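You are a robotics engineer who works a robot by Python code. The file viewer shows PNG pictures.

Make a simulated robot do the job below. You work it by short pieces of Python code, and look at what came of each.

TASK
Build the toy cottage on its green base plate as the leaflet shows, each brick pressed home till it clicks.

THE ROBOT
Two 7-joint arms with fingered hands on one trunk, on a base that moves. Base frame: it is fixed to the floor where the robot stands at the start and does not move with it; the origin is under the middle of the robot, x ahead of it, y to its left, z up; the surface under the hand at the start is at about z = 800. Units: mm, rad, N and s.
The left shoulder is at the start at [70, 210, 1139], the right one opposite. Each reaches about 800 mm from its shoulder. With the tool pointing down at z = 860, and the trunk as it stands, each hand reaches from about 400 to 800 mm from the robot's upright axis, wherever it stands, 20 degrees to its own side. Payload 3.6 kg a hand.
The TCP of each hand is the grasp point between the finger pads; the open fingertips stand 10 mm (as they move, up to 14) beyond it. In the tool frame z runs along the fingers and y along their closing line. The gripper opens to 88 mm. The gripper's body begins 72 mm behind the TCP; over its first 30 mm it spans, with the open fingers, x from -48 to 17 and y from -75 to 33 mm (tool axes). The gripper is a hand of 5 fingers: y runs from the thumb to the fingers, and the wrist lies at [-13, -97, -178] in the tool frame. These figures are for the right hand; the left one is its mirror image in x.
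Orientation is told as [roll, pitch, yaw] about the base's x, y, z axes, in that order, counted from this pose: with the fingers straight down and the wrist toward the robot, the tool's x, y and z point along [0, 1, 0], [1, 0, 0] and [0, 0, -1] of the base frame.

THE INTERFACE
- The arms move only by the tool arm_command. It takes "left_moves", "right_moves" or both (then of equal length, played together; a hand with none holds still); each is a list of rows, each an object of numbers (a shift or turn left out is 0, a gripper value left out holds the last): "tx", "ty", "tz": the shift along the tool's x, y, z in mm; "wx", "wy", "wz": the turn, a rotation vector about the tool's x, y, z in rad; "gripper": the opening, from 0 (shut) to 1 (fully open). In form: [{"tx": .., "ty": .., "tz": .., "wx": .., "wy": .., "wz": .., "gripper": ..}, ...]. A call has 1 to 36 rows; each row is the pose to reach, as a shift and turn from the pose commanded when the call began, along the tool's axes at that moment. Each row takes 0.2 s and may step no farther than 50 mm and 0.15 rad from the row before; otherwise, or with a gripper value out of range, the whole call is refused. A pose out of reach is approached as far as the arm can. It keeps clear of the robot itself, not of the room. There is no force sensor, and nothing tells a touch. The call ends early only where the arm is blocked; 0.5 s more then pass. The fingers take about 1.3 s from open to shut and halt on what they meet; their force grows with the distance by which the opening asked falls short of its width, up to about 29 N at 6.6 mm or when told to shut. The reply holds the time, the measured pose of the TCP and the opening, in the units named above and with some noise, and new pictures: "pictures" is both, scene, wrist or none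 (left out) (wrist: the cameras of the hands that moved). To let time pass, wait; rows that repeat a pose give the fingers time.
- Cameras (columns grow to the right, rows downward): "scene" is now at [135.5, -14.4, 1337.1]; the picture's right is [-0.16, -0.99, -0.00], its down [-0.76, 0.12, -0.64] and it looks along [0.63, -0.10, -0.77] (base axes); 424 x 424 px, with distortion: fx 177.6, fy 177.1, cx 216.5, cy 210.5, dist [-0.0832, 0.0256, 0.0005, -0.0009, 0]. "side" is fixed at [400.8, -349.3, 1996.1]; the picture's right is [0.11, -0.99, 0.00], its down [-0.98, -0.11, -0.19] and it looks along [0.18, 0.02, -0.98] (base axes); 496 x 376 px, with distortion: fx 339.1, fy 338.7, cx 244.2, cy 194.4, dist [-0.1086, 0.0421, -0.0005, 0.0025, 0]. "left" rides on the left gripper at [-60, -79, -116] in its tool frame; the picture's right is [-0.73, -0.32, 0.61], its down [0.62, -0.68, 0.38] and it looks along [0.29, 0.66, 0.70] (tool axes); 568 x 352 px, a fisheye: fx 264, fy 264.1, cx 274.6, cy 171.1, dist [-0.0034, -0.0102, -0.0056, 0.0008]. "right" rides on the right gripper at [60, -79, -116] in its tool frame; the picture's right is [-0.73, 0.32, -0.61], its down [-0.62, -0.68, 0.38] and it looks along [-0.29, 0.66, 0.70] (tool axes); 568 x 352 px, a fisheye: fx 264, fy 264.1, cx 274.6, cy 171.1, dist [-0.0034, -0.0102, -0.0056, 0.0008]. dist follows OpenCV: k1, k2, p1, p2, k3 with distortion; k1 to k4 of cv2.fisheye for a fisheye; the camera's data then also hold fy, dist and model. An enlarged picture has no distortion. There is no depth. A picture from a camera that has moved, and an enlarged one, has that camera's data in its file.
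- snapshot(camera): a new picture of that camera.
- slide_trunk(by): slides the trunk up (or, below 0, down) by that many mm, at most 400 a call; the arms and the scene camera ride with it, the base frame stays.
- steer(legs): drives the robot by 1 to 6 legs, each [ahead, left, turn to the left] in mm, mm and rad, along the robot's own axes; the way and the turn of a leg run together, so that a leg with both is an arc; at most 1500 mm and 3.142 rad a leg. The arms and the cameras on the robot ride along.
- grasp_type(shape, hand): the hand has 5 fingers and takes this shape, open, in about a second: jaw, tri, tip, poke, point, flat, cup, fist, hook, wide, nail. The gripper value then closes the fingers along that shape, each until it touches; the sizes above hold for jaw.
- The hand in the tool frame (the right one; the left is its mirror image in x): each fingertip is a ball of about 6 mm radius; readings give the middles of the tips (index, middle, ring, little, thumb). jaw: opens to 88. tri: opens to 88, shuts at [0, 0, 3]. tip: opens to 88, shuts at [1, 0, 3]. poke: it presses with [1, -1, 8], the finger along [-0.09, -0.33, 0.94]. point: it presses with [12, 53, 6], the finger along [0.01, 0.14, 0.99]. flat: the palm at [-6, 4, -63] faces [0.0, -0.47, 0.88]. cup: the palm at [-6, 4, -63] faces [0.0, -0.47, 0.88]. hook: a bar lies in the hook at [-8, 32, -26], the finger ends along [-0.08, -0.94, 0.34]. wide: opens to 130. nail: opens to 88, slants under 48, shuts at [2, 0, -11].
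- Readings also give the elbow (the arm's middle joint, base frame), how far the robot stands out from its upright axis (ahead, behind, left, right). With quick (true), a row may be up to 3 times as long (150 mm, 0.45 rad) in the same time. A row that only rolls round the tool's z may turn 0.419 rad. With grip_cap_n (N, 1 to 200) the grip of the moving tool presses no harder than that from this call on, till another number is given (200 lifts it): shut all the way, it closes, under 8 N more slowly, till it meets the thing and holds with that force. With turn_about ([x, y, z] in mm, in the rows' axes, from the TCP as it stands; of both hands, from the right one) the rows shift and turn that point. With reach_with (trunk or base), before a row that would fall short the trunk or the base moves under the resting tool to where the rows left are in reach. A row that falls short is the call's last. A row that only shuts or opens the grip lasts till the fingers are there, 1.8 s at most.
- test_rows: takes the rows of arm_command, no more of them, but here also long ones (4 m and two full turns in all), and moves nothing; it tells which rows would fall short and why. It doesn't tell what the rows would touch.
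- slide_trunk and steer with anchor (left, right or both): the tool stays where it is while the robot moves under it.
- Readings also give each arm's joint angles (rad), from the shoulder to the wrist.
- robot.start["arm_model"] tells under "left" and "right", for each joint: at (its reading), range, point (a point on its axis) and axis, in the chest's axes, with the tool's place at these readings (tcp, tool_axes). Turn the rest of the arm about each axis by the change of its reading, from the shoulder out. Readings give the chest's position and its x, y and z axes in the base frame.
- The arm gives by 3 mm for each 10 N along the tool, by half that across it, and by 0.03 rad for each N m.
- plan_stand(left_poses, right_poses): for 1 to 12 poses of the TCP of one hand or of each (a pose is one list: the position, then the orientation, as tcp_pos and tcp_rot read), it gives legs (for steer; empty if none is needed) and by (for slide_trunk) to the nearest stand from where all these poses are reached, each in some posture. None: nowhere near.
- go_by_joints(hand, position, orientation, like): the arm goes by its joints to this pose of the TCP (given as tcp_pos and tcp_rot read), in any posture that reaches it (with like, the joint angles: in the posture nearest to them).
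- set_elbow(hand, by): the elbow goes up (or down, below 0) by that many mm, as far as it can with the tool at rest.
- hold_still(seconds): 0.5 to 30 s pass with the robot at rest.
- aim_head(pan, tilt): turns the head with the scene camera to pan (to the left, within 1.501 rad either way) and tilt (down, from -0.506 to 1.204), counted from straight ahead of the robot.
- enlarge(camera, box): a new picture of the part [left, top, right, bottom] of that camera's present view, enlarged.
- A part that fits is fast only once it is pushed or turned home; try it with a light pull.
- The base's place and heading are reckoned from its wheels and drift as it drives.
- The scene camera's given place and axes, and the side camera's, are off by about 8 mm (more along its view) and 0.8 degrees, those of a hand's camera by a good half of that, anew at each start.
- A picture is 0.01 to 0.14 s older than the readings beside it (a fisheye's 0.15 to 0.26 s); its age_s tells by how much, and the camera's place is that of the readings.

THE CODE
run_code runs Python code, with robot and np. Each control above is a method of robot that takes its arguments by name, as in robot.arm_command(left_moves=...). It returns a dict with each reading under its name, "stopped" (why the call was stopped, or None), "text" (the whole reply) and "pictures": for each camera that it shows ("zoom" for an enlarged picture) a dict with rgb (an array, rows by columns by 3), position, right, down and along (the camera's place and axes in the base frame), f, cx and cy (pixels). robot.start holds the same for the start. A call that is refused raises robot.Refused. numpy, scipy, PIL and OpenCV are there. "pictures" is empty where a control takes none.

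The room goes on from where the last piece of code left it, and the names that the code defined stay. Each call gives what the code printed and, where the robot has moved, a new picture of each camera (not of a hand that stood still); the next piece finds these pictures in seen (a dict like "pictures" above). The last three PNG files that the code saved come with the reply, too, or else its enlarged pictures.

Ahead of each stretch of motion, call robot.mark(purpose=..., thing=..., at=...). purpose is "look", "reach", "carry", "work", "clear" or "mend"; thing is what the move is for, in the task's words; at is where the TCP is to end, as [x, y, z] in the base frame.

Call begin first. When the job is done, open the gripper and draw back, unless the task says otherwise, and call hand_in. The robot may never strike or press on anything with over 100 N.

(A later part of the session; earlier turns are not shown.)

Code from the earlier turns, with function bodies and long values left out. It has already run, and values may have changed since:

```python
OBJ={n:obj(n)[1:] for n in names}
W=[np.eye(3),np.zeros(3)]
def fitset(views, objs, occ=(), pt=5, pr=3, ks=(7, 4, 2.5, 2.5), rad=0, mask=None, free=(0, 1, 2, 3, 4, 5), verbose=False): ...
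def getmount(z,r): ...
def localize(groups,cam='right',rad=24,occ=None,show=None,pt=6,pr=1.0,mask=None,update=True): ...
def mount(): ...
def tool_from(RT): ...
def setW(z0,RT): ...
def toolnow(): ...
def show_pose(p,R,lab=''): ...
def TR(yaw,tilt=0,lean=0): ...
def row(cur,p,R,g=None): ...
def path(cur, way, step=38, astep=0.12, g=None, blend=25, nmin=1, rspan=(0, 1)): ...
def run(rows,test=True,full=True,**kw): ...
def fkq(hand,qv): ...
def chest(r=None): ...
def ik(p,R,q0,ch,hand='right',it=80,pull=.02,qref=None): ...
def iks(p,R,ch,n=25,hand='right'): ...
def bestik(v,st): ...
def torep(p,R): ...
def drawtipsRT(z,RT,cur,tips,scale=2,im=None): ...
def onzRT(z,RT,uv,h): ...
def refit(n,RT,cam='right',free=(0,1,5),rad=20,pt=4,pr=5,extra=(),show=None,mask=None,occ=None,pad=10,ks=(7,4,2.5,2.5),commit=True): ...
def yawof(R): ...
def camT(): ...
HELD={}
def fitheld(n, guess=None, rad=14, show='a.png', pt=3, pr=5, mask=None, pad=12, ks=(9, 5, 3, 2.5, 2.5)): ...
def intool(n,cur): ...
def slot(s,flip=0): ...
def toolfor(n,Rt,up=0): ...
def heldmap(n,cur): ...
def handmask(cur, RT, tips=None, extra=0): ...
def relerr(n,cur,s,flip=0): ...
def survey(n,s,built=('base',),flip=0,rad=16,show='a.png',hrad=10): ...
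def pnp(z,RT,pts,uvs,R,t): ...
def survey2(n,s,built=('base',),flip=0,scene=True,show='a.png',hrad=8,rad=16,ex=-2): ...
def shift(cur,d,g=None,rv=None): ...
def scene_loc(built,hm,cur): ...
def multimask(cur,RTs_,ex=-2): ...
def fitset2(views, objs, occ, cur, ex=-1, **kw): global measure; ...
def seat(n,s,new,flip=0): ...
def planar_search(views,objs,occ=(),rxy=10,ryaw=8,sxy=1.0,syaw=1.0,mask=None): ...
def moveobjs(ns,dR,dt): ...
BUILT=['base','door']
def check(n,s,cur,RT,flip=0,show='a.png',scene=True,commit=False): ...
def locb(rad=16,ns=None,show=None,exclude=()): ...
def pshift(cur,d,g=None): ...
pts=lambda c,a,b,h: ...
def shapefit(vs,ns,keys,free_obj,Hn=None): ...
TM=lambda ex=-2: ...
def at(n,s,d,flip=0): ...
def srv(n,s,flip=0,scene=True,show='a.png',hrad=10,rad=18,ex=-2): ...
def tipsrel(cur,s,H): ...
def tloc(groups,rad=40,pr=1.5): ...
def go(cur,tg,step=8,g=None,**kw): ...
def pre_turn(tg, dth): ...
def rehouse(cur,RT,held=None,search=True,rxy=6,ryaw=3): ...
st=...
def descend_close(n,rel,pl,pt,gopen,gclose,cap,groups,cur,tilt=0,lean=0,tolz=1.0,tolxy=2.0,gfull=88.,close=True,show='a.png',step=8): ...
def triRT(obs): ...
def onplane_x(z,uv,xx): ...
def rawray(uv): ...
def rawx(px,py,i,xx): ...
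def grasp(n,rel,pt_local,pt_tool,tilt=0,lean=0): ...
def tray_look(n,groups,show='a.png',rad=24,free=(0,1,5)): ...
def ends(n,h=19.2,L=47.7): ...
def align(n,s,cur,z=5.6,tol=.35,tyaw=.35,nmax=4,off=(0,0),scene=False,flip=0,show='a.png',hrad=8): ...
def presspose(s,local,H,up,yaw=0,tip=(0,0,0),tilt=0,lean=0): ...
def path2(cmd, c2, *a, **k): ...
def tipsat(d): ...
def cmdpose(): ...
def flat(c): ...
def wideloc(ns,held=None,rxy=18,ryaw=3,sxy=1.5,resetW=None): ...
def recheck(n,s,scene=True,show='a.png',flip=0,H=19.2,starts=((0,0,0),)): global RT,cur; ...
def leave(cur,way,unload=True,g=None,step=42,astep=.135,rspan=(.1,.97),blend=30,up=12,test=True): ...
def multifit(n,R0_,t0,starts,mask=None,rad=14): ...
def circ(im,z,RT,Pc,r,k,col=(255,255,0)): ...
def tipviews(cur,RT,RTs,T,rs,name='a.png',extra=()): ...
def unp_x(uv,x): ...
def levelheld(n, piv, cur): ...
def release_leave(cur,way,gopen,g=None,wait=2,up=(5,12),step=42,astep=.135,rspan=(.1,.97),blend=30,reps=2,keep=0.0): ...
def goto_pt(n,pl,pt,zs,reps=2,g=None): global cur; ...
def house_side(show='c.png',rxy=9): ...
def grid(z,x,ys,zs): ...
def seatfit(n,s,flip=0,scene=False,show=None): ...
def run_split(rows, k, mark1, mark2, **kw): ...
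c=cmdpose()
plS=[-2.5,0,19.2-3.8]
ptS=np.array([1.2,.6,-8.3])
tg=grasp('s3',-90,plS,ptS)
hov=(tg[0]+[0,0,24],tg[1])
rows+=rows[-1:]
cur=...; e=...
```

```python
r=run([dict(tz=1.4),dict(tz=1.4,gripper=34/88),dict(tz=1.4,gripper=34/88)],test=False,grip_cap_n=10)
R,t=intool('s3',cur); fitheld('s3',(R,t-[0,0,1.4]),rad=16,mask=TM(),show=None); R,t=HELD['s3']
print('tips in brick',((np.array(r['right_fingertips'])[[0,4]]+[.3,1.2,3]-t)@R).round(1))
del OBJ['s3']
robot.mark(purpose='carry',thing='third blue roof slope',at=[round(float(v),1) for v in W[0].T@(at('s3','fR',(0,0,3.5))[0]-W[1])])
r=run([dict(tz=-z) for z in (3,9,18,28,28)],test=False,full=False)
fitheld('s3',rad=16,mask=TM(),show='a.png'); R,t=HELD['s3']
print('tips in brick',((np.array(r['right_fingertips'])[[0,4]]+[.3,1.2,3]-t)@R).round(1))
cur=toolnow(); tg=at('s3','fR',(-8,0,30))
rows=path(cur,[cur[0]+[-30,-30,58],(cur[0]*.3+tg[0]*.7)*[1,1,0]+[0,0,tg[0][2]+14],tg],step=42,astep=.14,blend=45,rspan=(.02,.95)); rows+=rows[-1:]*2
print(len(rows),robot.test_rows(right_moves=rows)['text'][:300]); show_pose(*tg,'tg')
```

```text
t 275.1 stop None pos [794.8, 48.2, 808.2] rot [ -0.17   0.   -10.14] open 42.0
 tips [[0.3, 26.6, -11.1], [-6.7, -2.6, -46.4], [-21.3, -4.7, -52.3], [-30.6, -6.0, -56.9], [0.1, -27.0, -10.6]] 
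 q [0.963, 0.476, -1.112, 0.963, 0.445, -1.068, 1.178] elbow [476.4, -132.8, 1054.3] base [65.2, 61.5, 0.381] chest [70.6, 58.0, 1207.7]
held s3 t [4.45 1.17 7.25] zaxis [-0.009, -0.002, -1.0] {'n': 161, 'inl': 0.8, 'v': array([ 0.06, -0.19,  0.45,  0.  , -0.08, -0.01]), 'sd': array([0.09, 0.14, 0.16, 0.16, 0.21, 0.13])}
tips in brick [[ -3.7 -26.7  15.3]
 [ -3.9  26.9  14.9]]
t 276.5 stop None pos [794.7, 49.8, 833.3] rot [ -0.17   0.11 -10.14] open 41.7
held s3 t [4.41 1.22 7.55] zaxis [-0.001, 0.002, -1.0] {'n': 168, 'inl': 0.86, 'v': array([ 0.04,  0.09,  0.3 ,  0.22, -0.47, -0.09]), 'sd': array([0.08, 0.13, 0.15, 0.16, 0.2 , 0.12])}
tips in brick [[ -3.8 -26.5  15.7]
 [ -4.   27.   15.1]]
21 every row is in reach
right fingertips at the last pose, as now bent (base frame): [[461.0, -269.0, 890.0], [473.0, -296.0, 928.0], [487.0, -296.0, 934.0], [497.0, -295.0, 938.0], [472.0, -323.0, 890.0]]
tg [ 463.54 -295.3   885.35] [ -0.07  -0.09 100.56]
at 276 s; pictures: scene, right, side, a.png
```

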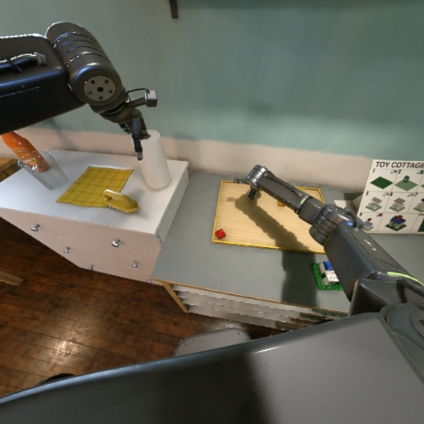

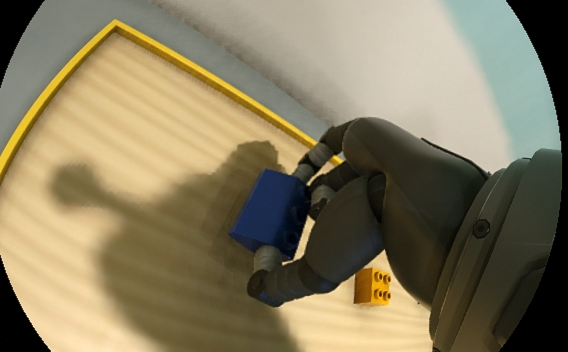

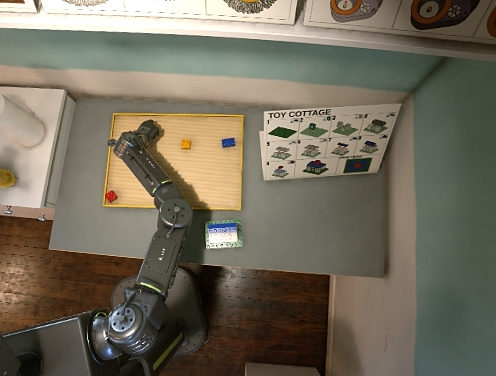

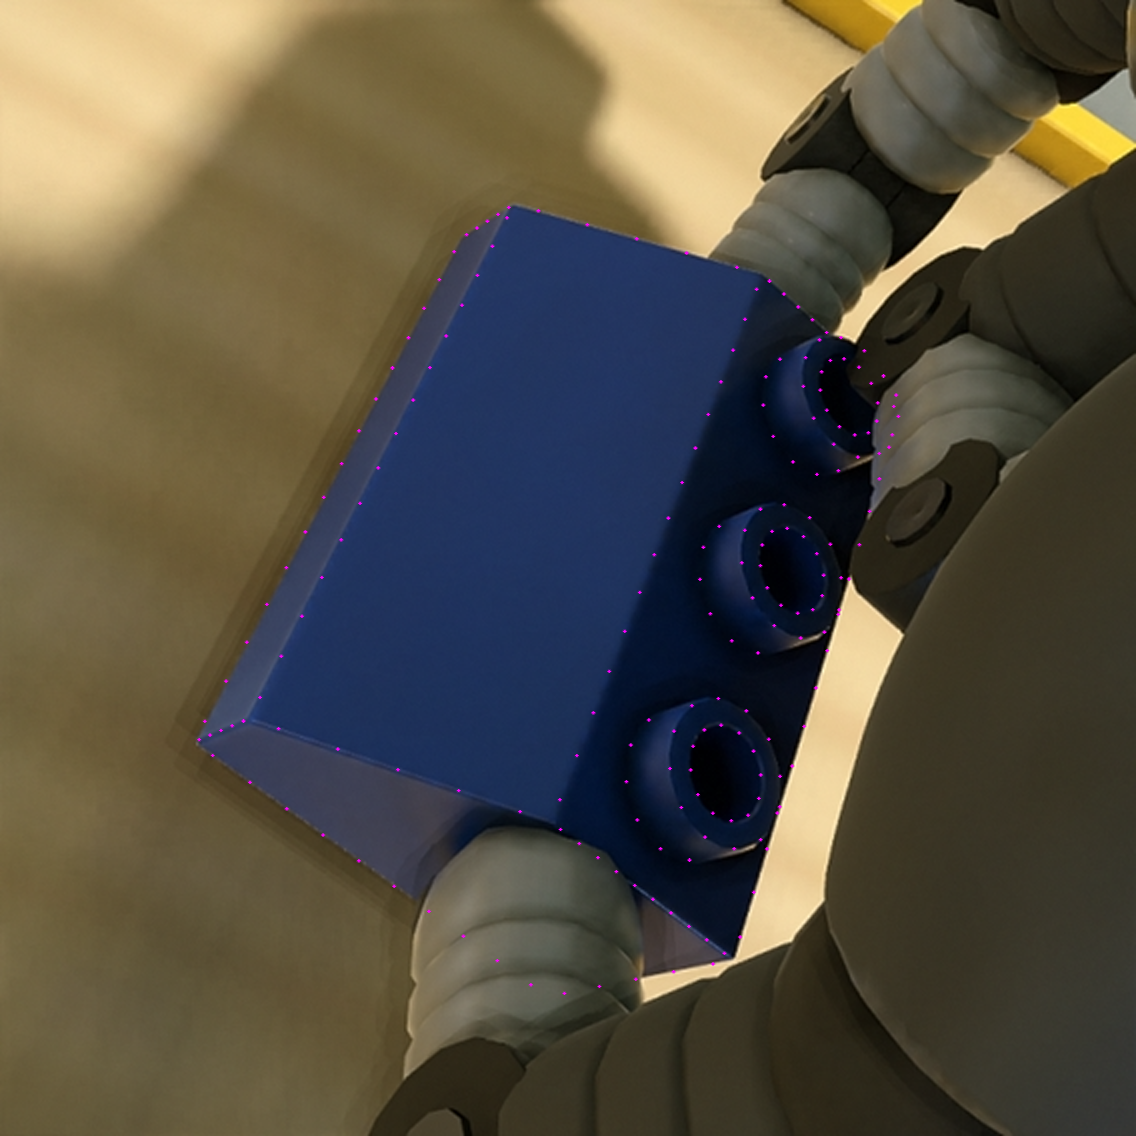

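```python
print(len(rows))
r=run(rows,test=False)
print(r['text'][:600] if isinstance(r,dict) else r)
import inspect
```

```text
21
t 281.4 stop None pos [466.4, -294.0, 879.6] rot [ -0.63  -0.46 101.07] open 41.7
 tips [[0.3, 26.6, -11.1], [-6.6, -2.6, -48.8], [-20.8, -3.9, -54.6], [-30.6, -4.9, -58.7], [0.4, -27.6, -11.1]] 
 q [0.761, 1.888, -1.52, 1.773, 2.522, -0.972, -2.084] elbow [275.7, -403.7, 1258.3] base [65.2, 61.5, 0.381] chest [68.1, 58.5, 1204.8]
clock: 281.4
left_tcp_pos: [548.3, 360.7, 1183.8]
left_tcp_rot: [0.001, 0.004, 0.381]
left_opening: 87.5
left_shape: jaw
left_fingertips: [[-4.3, 48.9, 2.6], [9.0, 49.5, 2.6], [23.2, 49.1, -0.2], [36.3, 48.2, -15.8], [0.2, -51.0, 1.5]]
left_joint angles: [2.016, 0.62, -1.646, 1.735, 1.377, -1.412, 1.138]
left_elbow: [219.2, 511.9, 1318.3]
right_tcp_pos: [466.4, -294.0, 879.6]
right_tcp_rot: [-0.011, -0.008, 1.764]
right_opening: 41.7
right_shape: nail
right_fingertips: [[0.3, 26.6, -11.1], [-6.6, -2.6, -48.8], [-20.8, -3.9, -54.6], [-30.6, -4.9, -58.7], [0.4, -27.6, -11.1]]
right_joint angles:
at 281 s; pictures: scene, right, side
```

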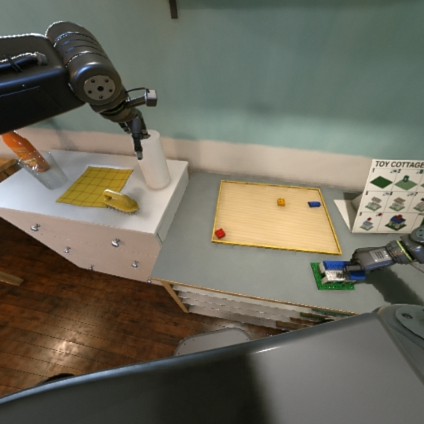

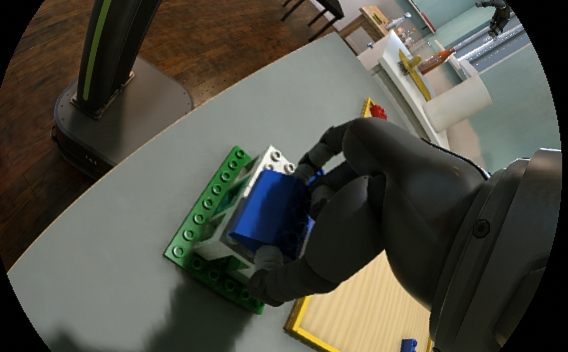

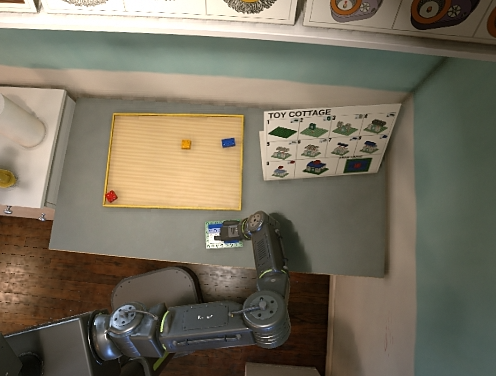

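```python
print(HELD['s3'][1])
fitheld('s3',mask=TM(),show='b.png')
zz,RT=wideloc(BUILT,'s3',rxy=8,ryaw=2,sxy=1)
cur,RT=srv('s3','fR')
```

```text
[4.41 1.22 7.55]
held s3 t [4.36 1.46 7.92] zaxis [-0.006, 0.002, -1.0] {'n': 168, 'inl': 0.86, 'v': array([-0.09,  0.24,  0.37,  0.03,  0.26, -0.17]), 'sd': array([0.08, 0.12, 0.14, 0.16, 0.2 , 0.11])}
search (np.float64(-2.0), np.float64(4.0), np.float64(0.0))
tool [ 465.9  -299.99  883.4 ] [ -0.46   0.14 100.42]
loc 1852 0.89 [-0.47 -0.92  2.98 -0.67  0.   -0.75]
tool [ 466.8  -299.78  880.04] [ -0.58  -0.52 101.17]
scene 2067 0.91
held [4.31 1.51 7.97] [-0.005, 0.001, -1.0] 289 0.81 [0.03 0.04 0.05 0.14 0.16 0.09]
ERR vs slot fR xyz [-5.47 -4.7  24.24] rot [ 0.44 -0.32  0.82]
at 281 s; pictures: b.png, a.png
```

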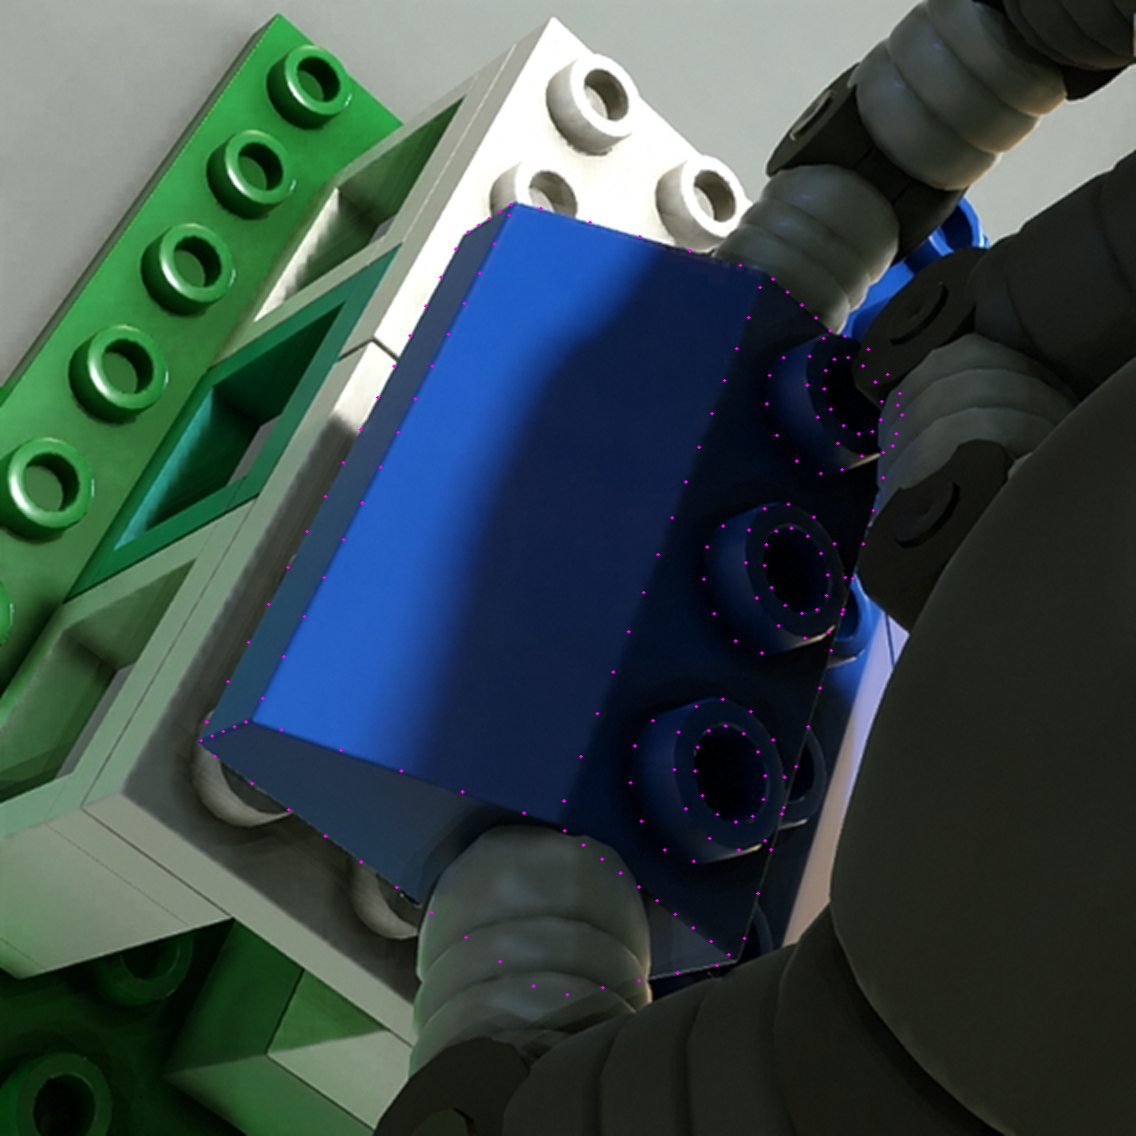

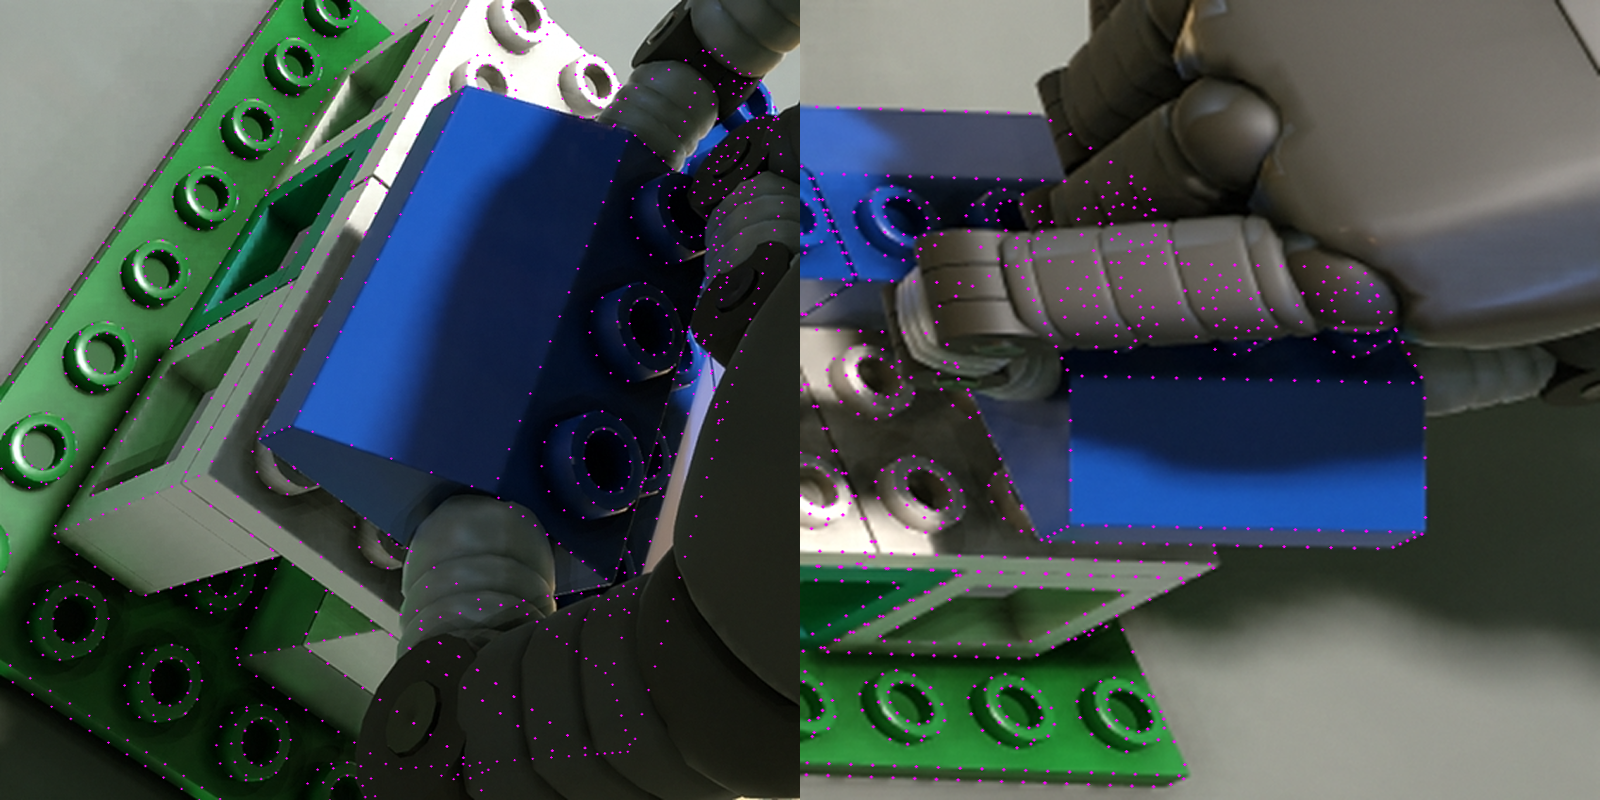

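```python
p1,R1=at('s3','fR',(-3.0,0,17)); p2,R2=at('s3','fR',(-1.8,0,7))
robot.mark(purpose='carry',thing='blue roof slope',at=(W[0].T@(at('s3','fR',(0,0,4))[0]-W[1])).tolist())
rows=[row(cur,p1,R1),row(cur,(p1+p2)/2,R2),row(cur,p2,R2),row(cur,p2,R2),row(cur,p2,R2)]
r=run(rows,test=False,full=False)
cur,RT=srv('s3','fR')
```

```text
t 282.4 stop None pos [469.1, -289.6, 862.8] rot [ -0.11  -0.06 100.15] open 41.7
loc 1719 0.89 [ 1.89 -0.61 -1.58 -0.04 -0.03 -0.01]
tool [ 468.98 -293.72  863.17] [ -0.01  -0.15 100.32]
scene 2052 0.9
held [4.31 1.64 8.11] [-0.008, 0.001, -1.0] 303 0.8 [0.03 0.04 0.05 0.14 0.16 0.09]
ERR vs slot fR xyz [-2.27  1.01  7.26] rot [ 0.09  0.46 -0.01]
at 282 s; pictures: scene, right, side, a.png
```

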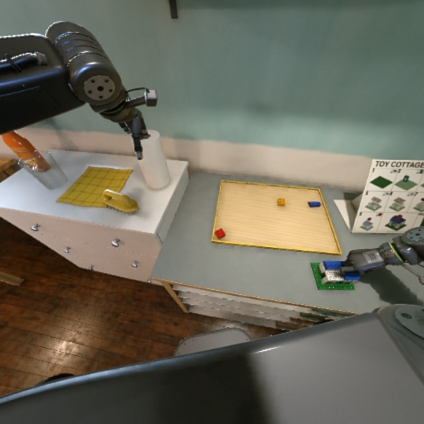

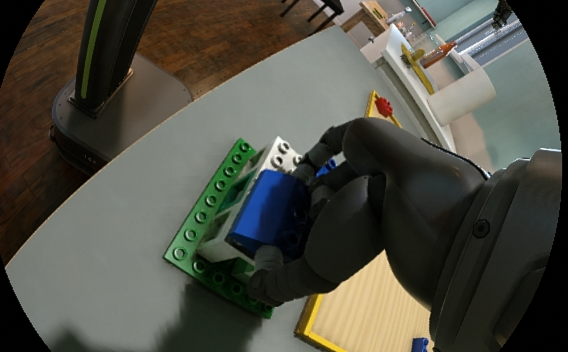

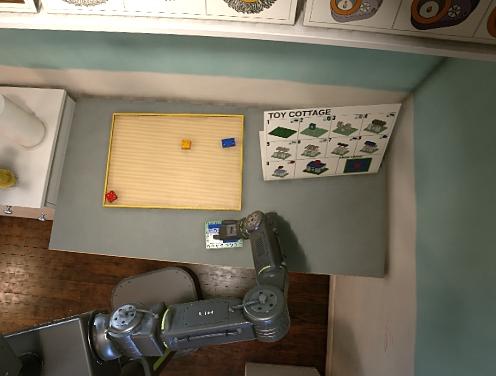

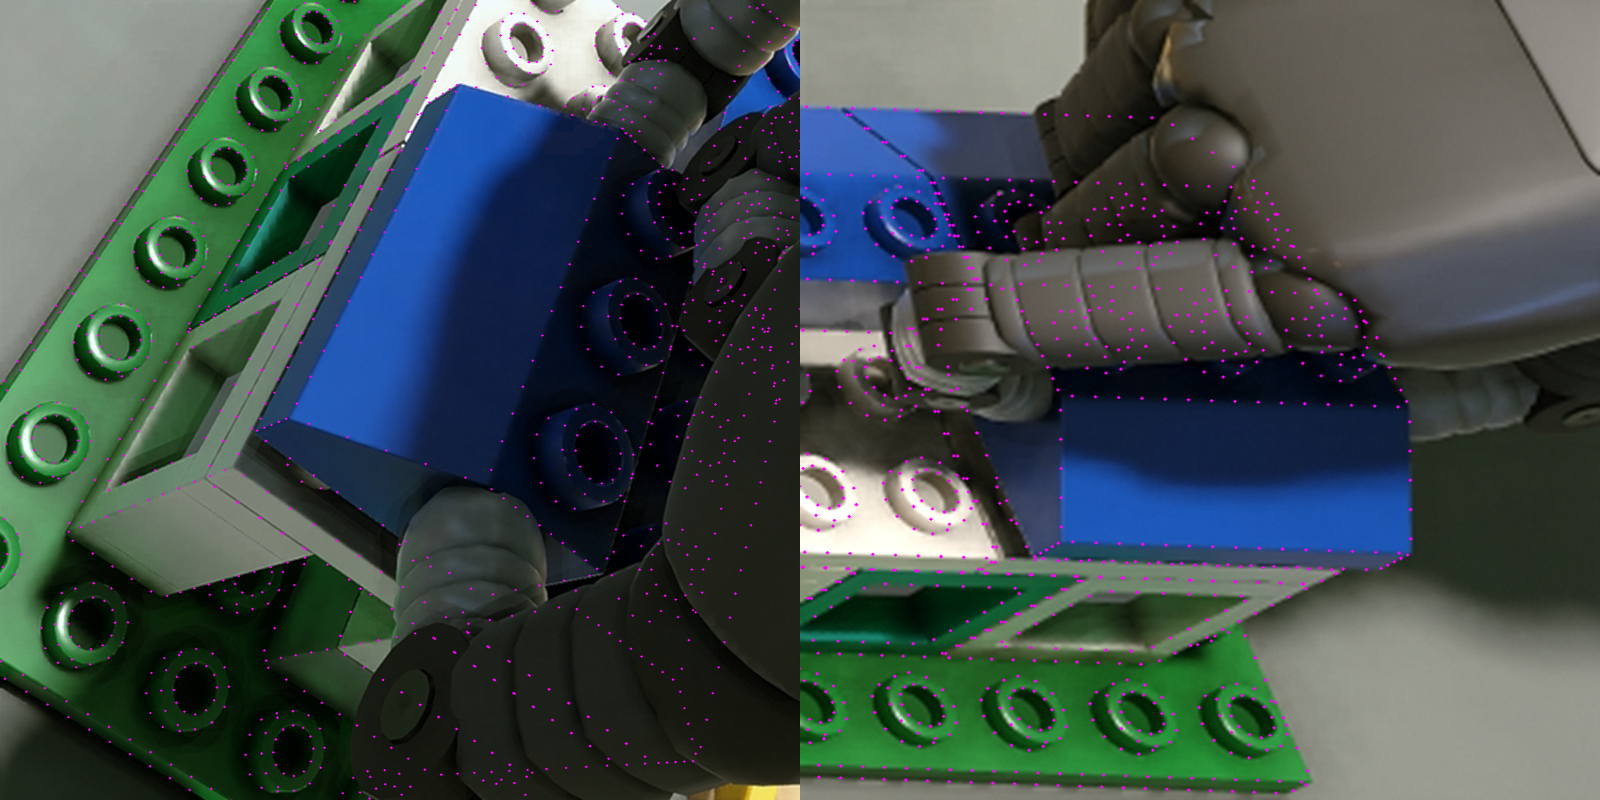

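```python
rows=[pshift(cur,(1.9,-1.2,-1.5)),pshift(cur,(2.0,-1.2,-2.8)),pshift(cur,(2.0,-1.2,-2.8)),pshift(cur,(2.0,-1.2,-2.8))]
r=run(rows,test=False,full=False)
cur,RT=srv('s3','fR')
```

```text
t 283.3 stop None pos [471.9, -290.6, 859.1] rot [  0.    -0.17 100.04] open 41.7
loc 1716 0.89 [-0.64  0.34  1.76  0.04 -0.09  0.02]
tool [ 472.13 -294.96  859.73] [ -0.01  -0.13 100.32]
scene 2090 0.89
held [4.46 1.28 7.76] [-0.01, 0.004, -1.0] 304 0.76 [0.03 0.04 0.05 0.14 0.17 0.09]
ERR vs slot fR xyz [ 0.45 -1.16  4.18] rot [-0.09  0.57 -0.08]
at 283 s; pictures: scene, side, a.png
```

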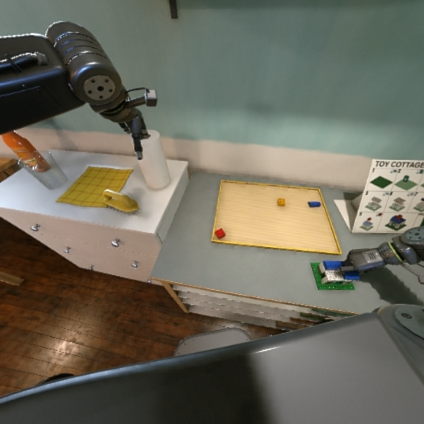

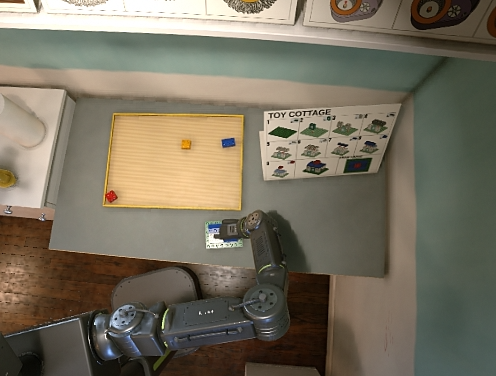

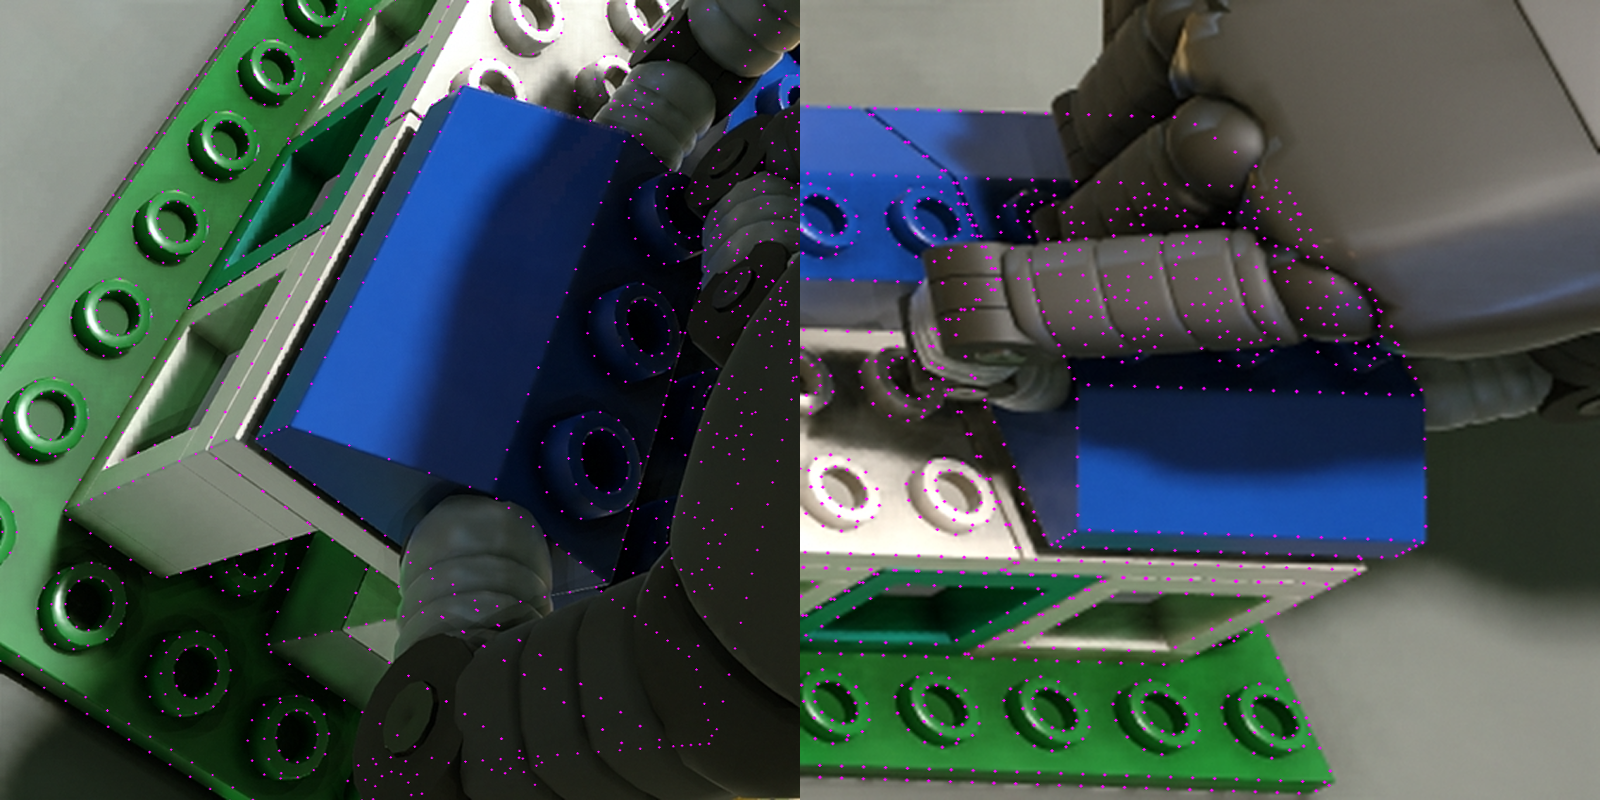

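```python
robot.mark(purpose='work',thing='blue roof slope',at=(W[0].T@(at('s3','fR',(0,0,0))[0]-W[1])).tolist())
rows=[pshift(cur,(-0.3,0.8,-0.5)),pshift(cur,(-0.5,1.5,-1.2)),pshift(cur,(-0.5,1.5,-1.4)),pshift(cur,(-0.5,1.5,-1.4))]
r=run(rows,test=False,full=False)
cur,RT=srv('s3','fR')
show_pose(*cmdpose(),'cmd')
```

```text
t 284.3 stop None pos [471.0, -289.4, 858.0] rot [  0.    -0.17 100.04] open 41.7
loc 1712 0.88 [ 0.05 -0.66 -0.14 -0.04  0.06  0.11]
tool [ 471.76 -293.6   858.47] [ -0.05  -0.12 100.2 ]
scene 2075 0.88
held [4.73 1.11 7.32] [-0.019, 0.006, -1.0] 306 0.83 [0.03 0.04 0.05 0.14 0.17 0.09]
ERR vs slot fR xyz [0.07 0.08 3.36] rot [-0.24  1.04 -0.13]
cmd [ 469.09 -292.64  857.16] [ -0.17  -0.45 100.5 ]
at 284 s; pictures: scene, side, a.png
```

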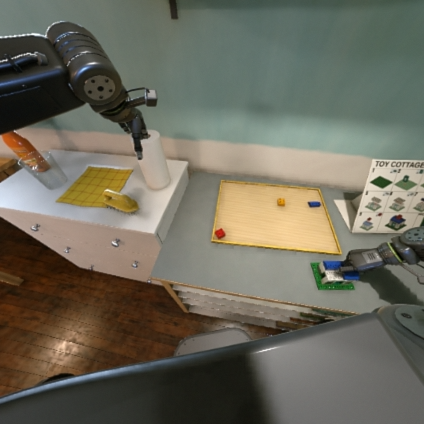

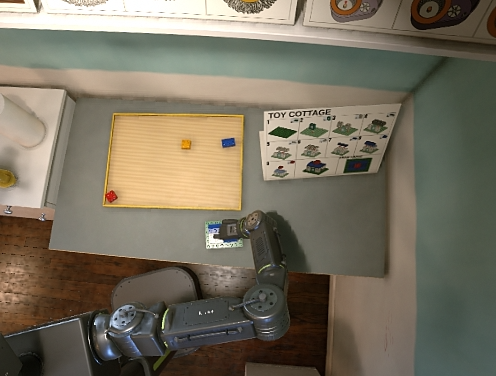

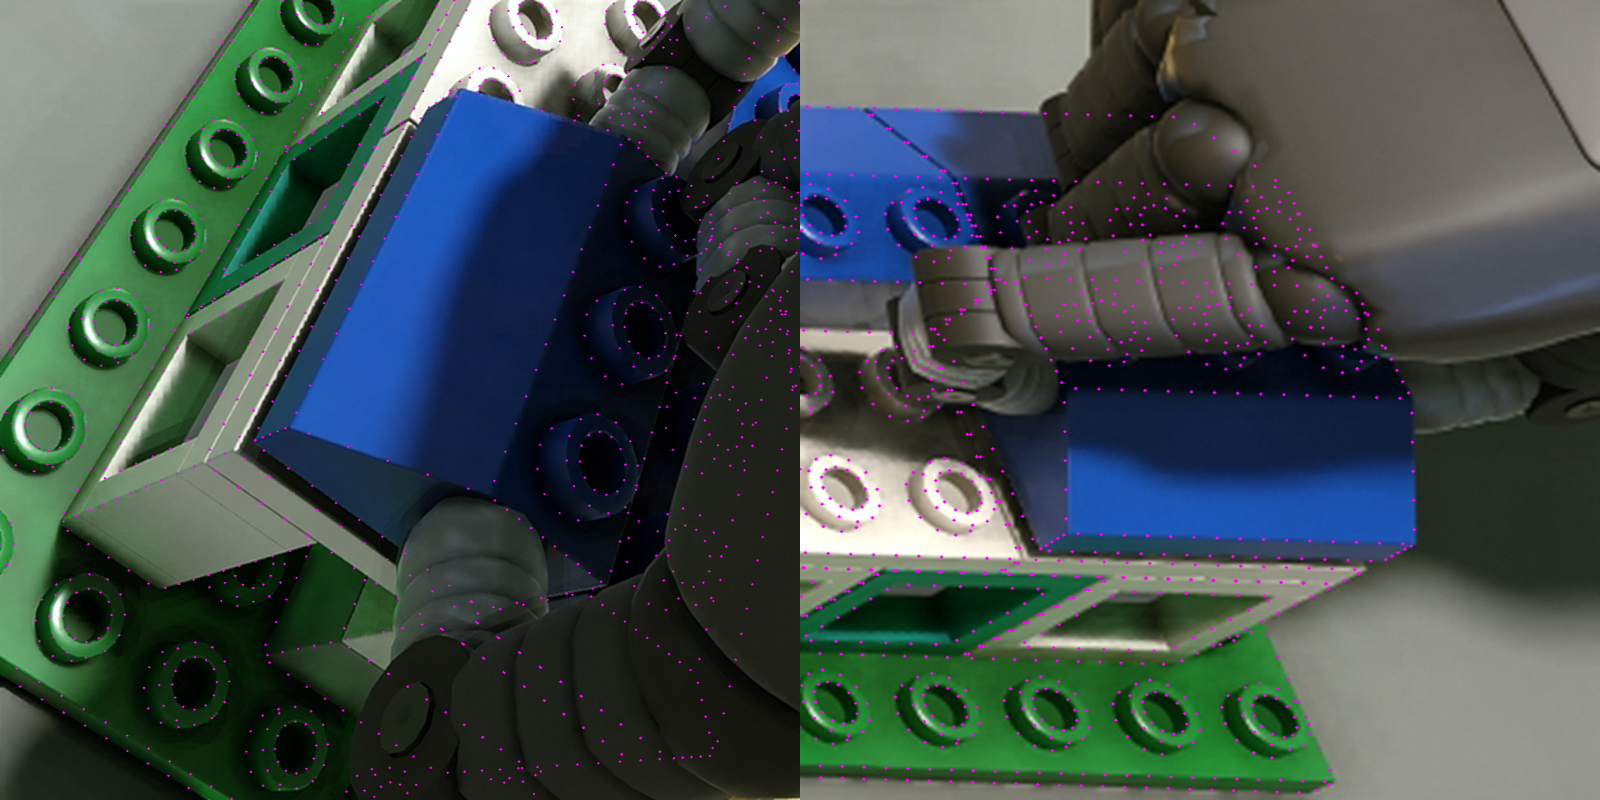

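```python
rows=[pshift(cur,(0,0,0),0.0)]+[pshift(cur,(-0.12*d,0,-d),0.0) for d in (2.5,5,7.5,10,12.5)]
rows+=rows[-1:]*2
r=run(rows,test=False,full=True,grip_cap_n=22)
cur,RT=srv('s3','fR')
```

```text
t 286.3 stop None pos [471.3, -289.6, 853.3] rot [ -0.52  -0.11 100.1 ] open 41.8
 tips [[0.3, 26.6, -11.1], [-7.3, -1.4, -48.2], [-20.8, -3.9, -54.6], [-30.6, -4.9, -58.7], [0.4, -27.6, -11.1]] 
 q [0.75, 1.82, -1.557, 1.728, 2.531, -0.916, -2.098] elbow [291.9, -405.9, 1241.3] base [65.3, 61.5, 0.381] chest [67.7, 59.4, 1203.4]
loc 1665 0.9 [-1.16  0.66  0.44  0.22 -0.01  0.07]
tool [ 471.62 -293.94  854.56] [ -0.22  -0.05 100.1 ]
scene 2097 0.89
held [4.59 1.37 6.78] [-0.009, 0.006, -1.0] 294 0.72 [0.03 0.04 0.05 0.14 0.18 0.09]
ERR vs slot fR xyz [ 0.04  0.03 -0.03] rot [-0.3   0.29 -0.17]
at 286 s; pictures: scene, right, side, a.png
```

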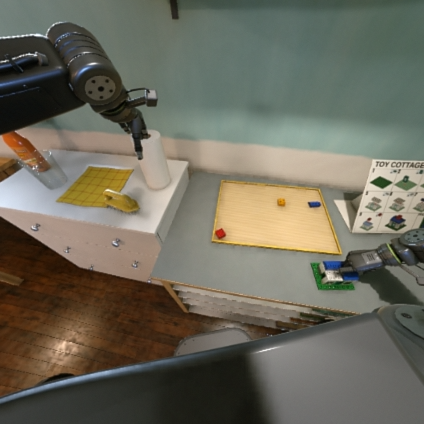

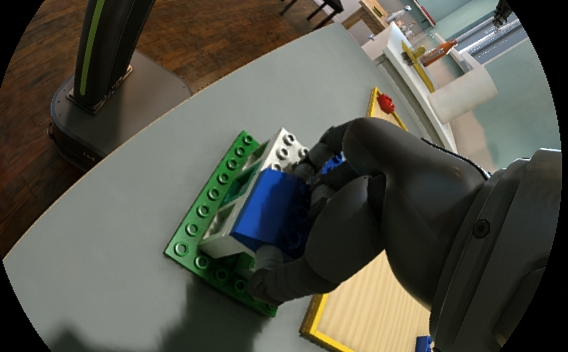

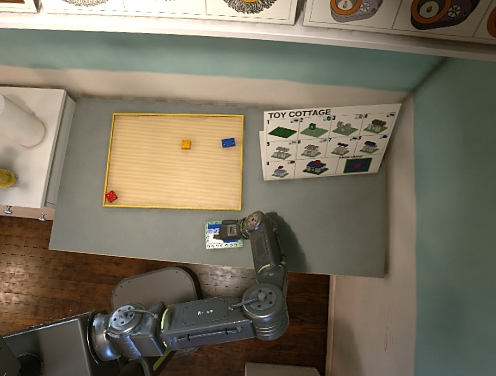

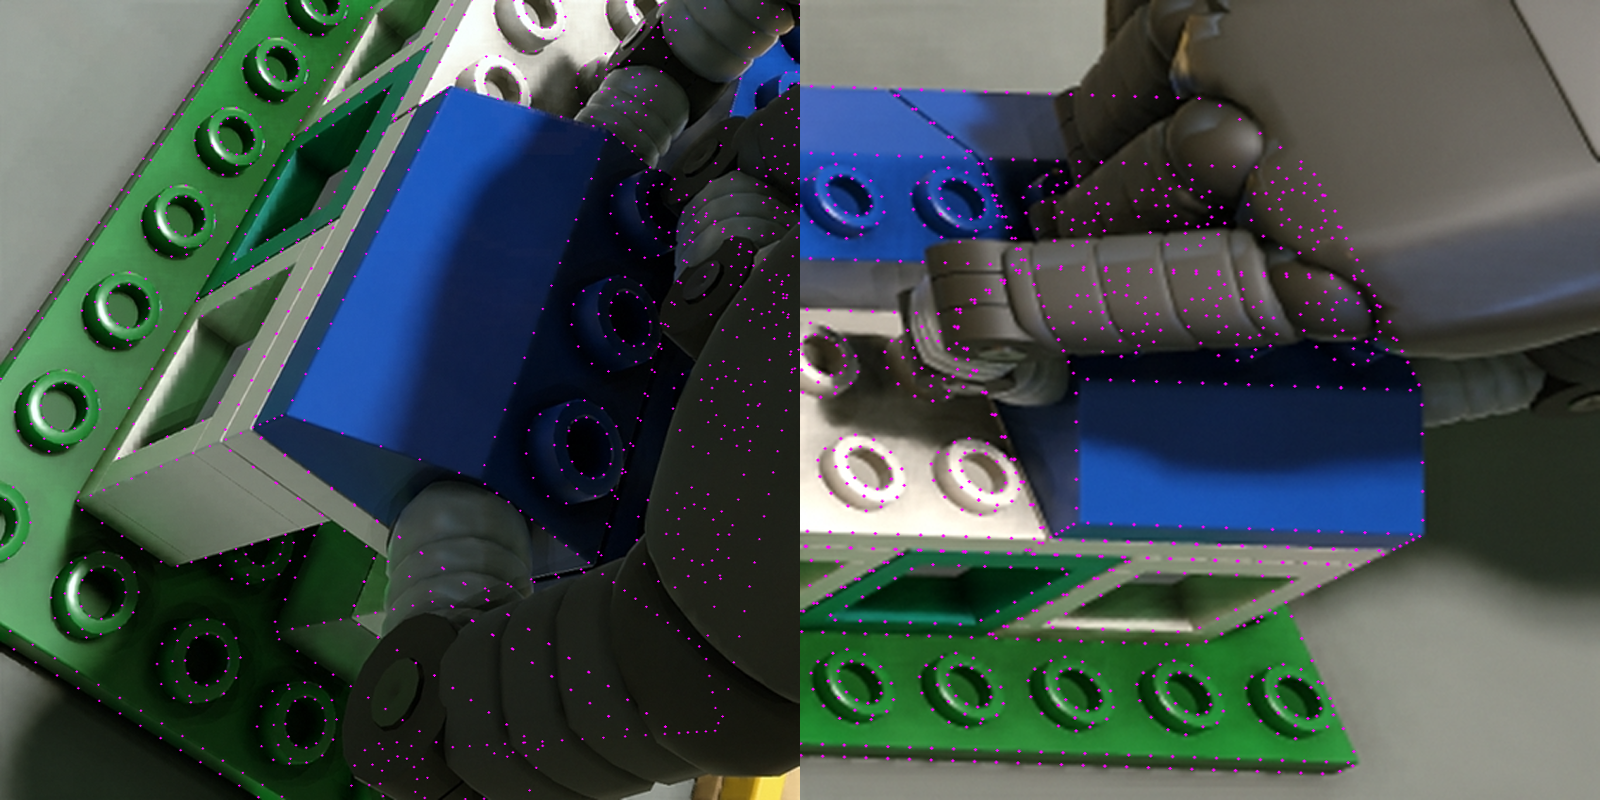

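```python
OBJ['s3']=slot('fR'); BUILT.append('s3')
print({k:(v[1].round(1).tolist(),round(yawof(v[0]),1)) for k,v in OBJ.items()})
print(W)
```

```text
{'base': ([478.2, -266.9, 797.0], 10.6), 's4': ([812.6, -243.2, 802.7], 14.9), 'red': ([565.1, 154.9, 802.7], -48.4), 'orange': ([787.5, -89.6, 802.7], 3.3), 'door': ([454.6, -271.3, 803.0], 10.6), 'win1': ([460.5, -302.8, 803.0], 10.6), 'win2': ([448.7, -239.8, 803.0], 10.6), 'grey': ([493.9, -264.0, 803.0], 10.6), 'white': ([493.9, -264.0, 822.2], 10.6), 'plA': ([473.8, -243.3, 841.4], 10.6), 'plB': ([482.6, -290.5, 841.4], 10.6), 's2': ([489.5, -240.4, 847.8], 10.6), 's1': ([498.3, -287.5, 847.8], 10.6), 's3': ([466.9, -293.4, 847.8], -169.4)}
[array([[ 1., -0.,  0.],
       [ 0.,  1.,  0.],
       [-0., -0.,  1.]]), array([-3.29, -6.05,  0.2 ])]
at 286 s; pictures: none, as the robot has not moved
```

```python
plT=[-8,0,19.2]
tg=grasp('s4',-90,plT,[1.1,0.2,20]); show_pose(*tg,'tg')
robot.mark(purpose='clear',thing='blue roof slope',at=(W[0].T@(cur[0]+[0,0,30]-W[1])).tolist())
way=[cur[0]+[5,0,50],tg[0]+[-25,0,55],tg]
rows=release_leave(cur,way,53/88,g=(53/88,41/88,.3,.8),up=(7,17),keep=1,astep=.145,rspan=(.04,.97))
print(len(rows)); print([ (round(d['wz'],2)) for d in rows if 'wz' in d])
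```

```text
tg [ 803.72 -245.39  841.88] [  0.     0.   -75.11]
cmd [ 468.83 -293.59  844.4 ] [ -0.24  -0.1  100.41]
Traceback (most recent call last):
  File "code189", line 5, in <module>
    rows=release_leave(cur,way,53/88,g=(53/88,41/88,.3,.8),up=(7,17),keep=1,astep=.145,rspan=(.04,.97))
  File "code144", line 11, in release_leave
    print(len(rows),robot.test_rows(right_moves=rows)['text'][:400])
                    ~~~~~~~~~~~~~~~^^^^^^^^^^^^^^^^^^
Refused: the rows must be a list of 1 to 36 entries
at 286 s; pictures: scene, side
```

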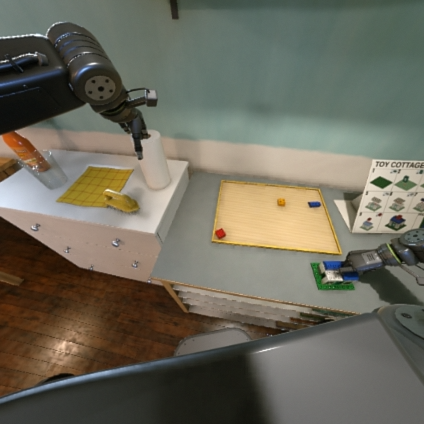

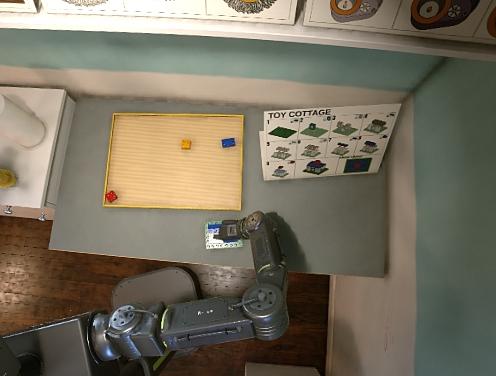

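```python
cmd=cmdpose(); od=cur[0][2]-cmd[0][2]-1
rows=[row(cmd,cmd[0]+[0,0,od/2],cmd[1]),row(cmd,cmd[0]+[0,0,od],cmd[1])]+[row(cmd,cmd[0]+[0,0,od+1],cmd[1],53/88)]*2+[row(cmd,cmd[0]+[0,0,od+u],cmd[1],53/88) for u in (7,17,30)]
c2=(cmd[0]+[0,0,od+30],cmd[1])
rows2=path(c2,[c2[0]+[15,0,25],tg[0]+[-25,0,55],tg],step=42,astep=.142,rspan=(.0,.97),g=(53/88,41/88,.3,.8),blend=40); rows2+=rows2[-1:]*2
allr=path2(cmd,c2,[c2[0]+[15,0,25],tg[0]+[-25,0,55],tg],step=42,astep=.142,rspan=(.0,.97),g=(53/88,41/88,.3,.8),blend=40)
print(len(rows2),robot.test_rows(right_moves=rows[-1:]+allr)['text'][:500])
print(np.abs(np.diff([0]+[d['wz'] for d in rows2])).max())
```

```text
30 right hand would fall short: row 19, 20, 21, 22, 23, 24, 25, 26, 27, 28, 29 (row 19: joint 2, 5 at its end (1 is at the shoulder); short by 16.0 mm and 0.14 rad; another posture of the arm reaches the last pose; with reach_with the robot looks for a place from which the rows are in reach)
right fingertips at the last pose, as now bent (base frame): [[811.0, -268.0, 854.0], [797.0, -243.0, 892.0], [783.0, -243.0, 898.0], [773.0, -245.0, 902.0], [797.0, -216.0, 854.0]]
0.14084999999999992
at 286 s; pictures: scene, side
```

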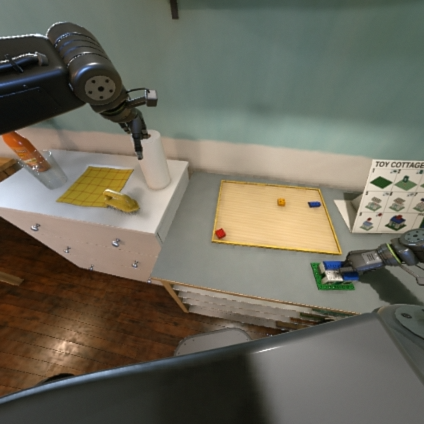

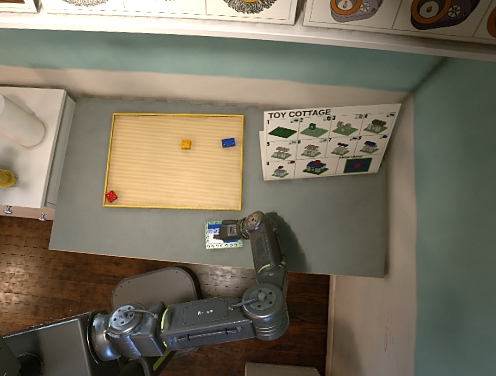

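```python
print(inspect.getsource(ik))
am=robot.start['arm_model']['right']
print([j['range'] for j in (am['joints'] if 'joints' in am else am) ] if True else 0)
st=(65.3,61.5,np.degrees(0.381),1203.4)
print(st)
for v in [(807,-239,842,-75,0),(807,-239,842,105,0),(462,-240,865,100,0),(462,-240,865,-80,0)]:
    print(v,bestik(v,st))
```

```text
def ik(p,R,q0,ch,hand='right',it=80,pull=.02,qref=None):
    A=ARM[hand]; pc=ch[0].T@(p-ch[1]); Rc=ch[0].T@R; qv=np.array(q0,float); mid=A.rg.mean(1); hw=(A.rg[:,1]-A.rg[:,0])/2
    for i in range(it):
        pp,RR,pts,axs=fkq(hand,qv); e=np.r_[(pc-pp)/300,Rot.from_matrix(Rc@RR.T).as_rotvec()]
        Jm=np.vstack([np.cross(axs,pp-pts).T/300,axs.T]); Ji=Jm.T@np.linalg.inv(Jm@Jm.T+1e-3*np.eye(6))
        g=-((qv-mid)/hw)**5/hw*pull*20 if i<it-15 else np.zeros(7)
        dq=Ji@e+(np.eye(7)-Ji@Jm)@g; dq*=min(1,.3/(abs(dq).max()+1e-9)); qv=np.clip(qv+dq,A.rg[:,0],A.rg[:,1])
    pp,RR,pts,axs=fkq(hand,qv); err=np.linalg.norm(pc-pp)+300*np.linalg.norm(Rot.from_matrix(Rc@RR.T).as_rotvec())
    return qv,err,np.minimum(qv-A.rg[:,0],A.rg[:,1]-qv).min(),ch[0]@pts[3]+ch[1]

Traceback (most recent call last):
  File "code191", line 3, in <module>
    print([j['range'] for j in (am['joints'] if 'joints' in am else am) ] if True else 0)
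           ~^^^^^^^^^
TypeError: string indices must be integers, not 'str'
at 286 s; pictures: none, as the robot has not moved
```

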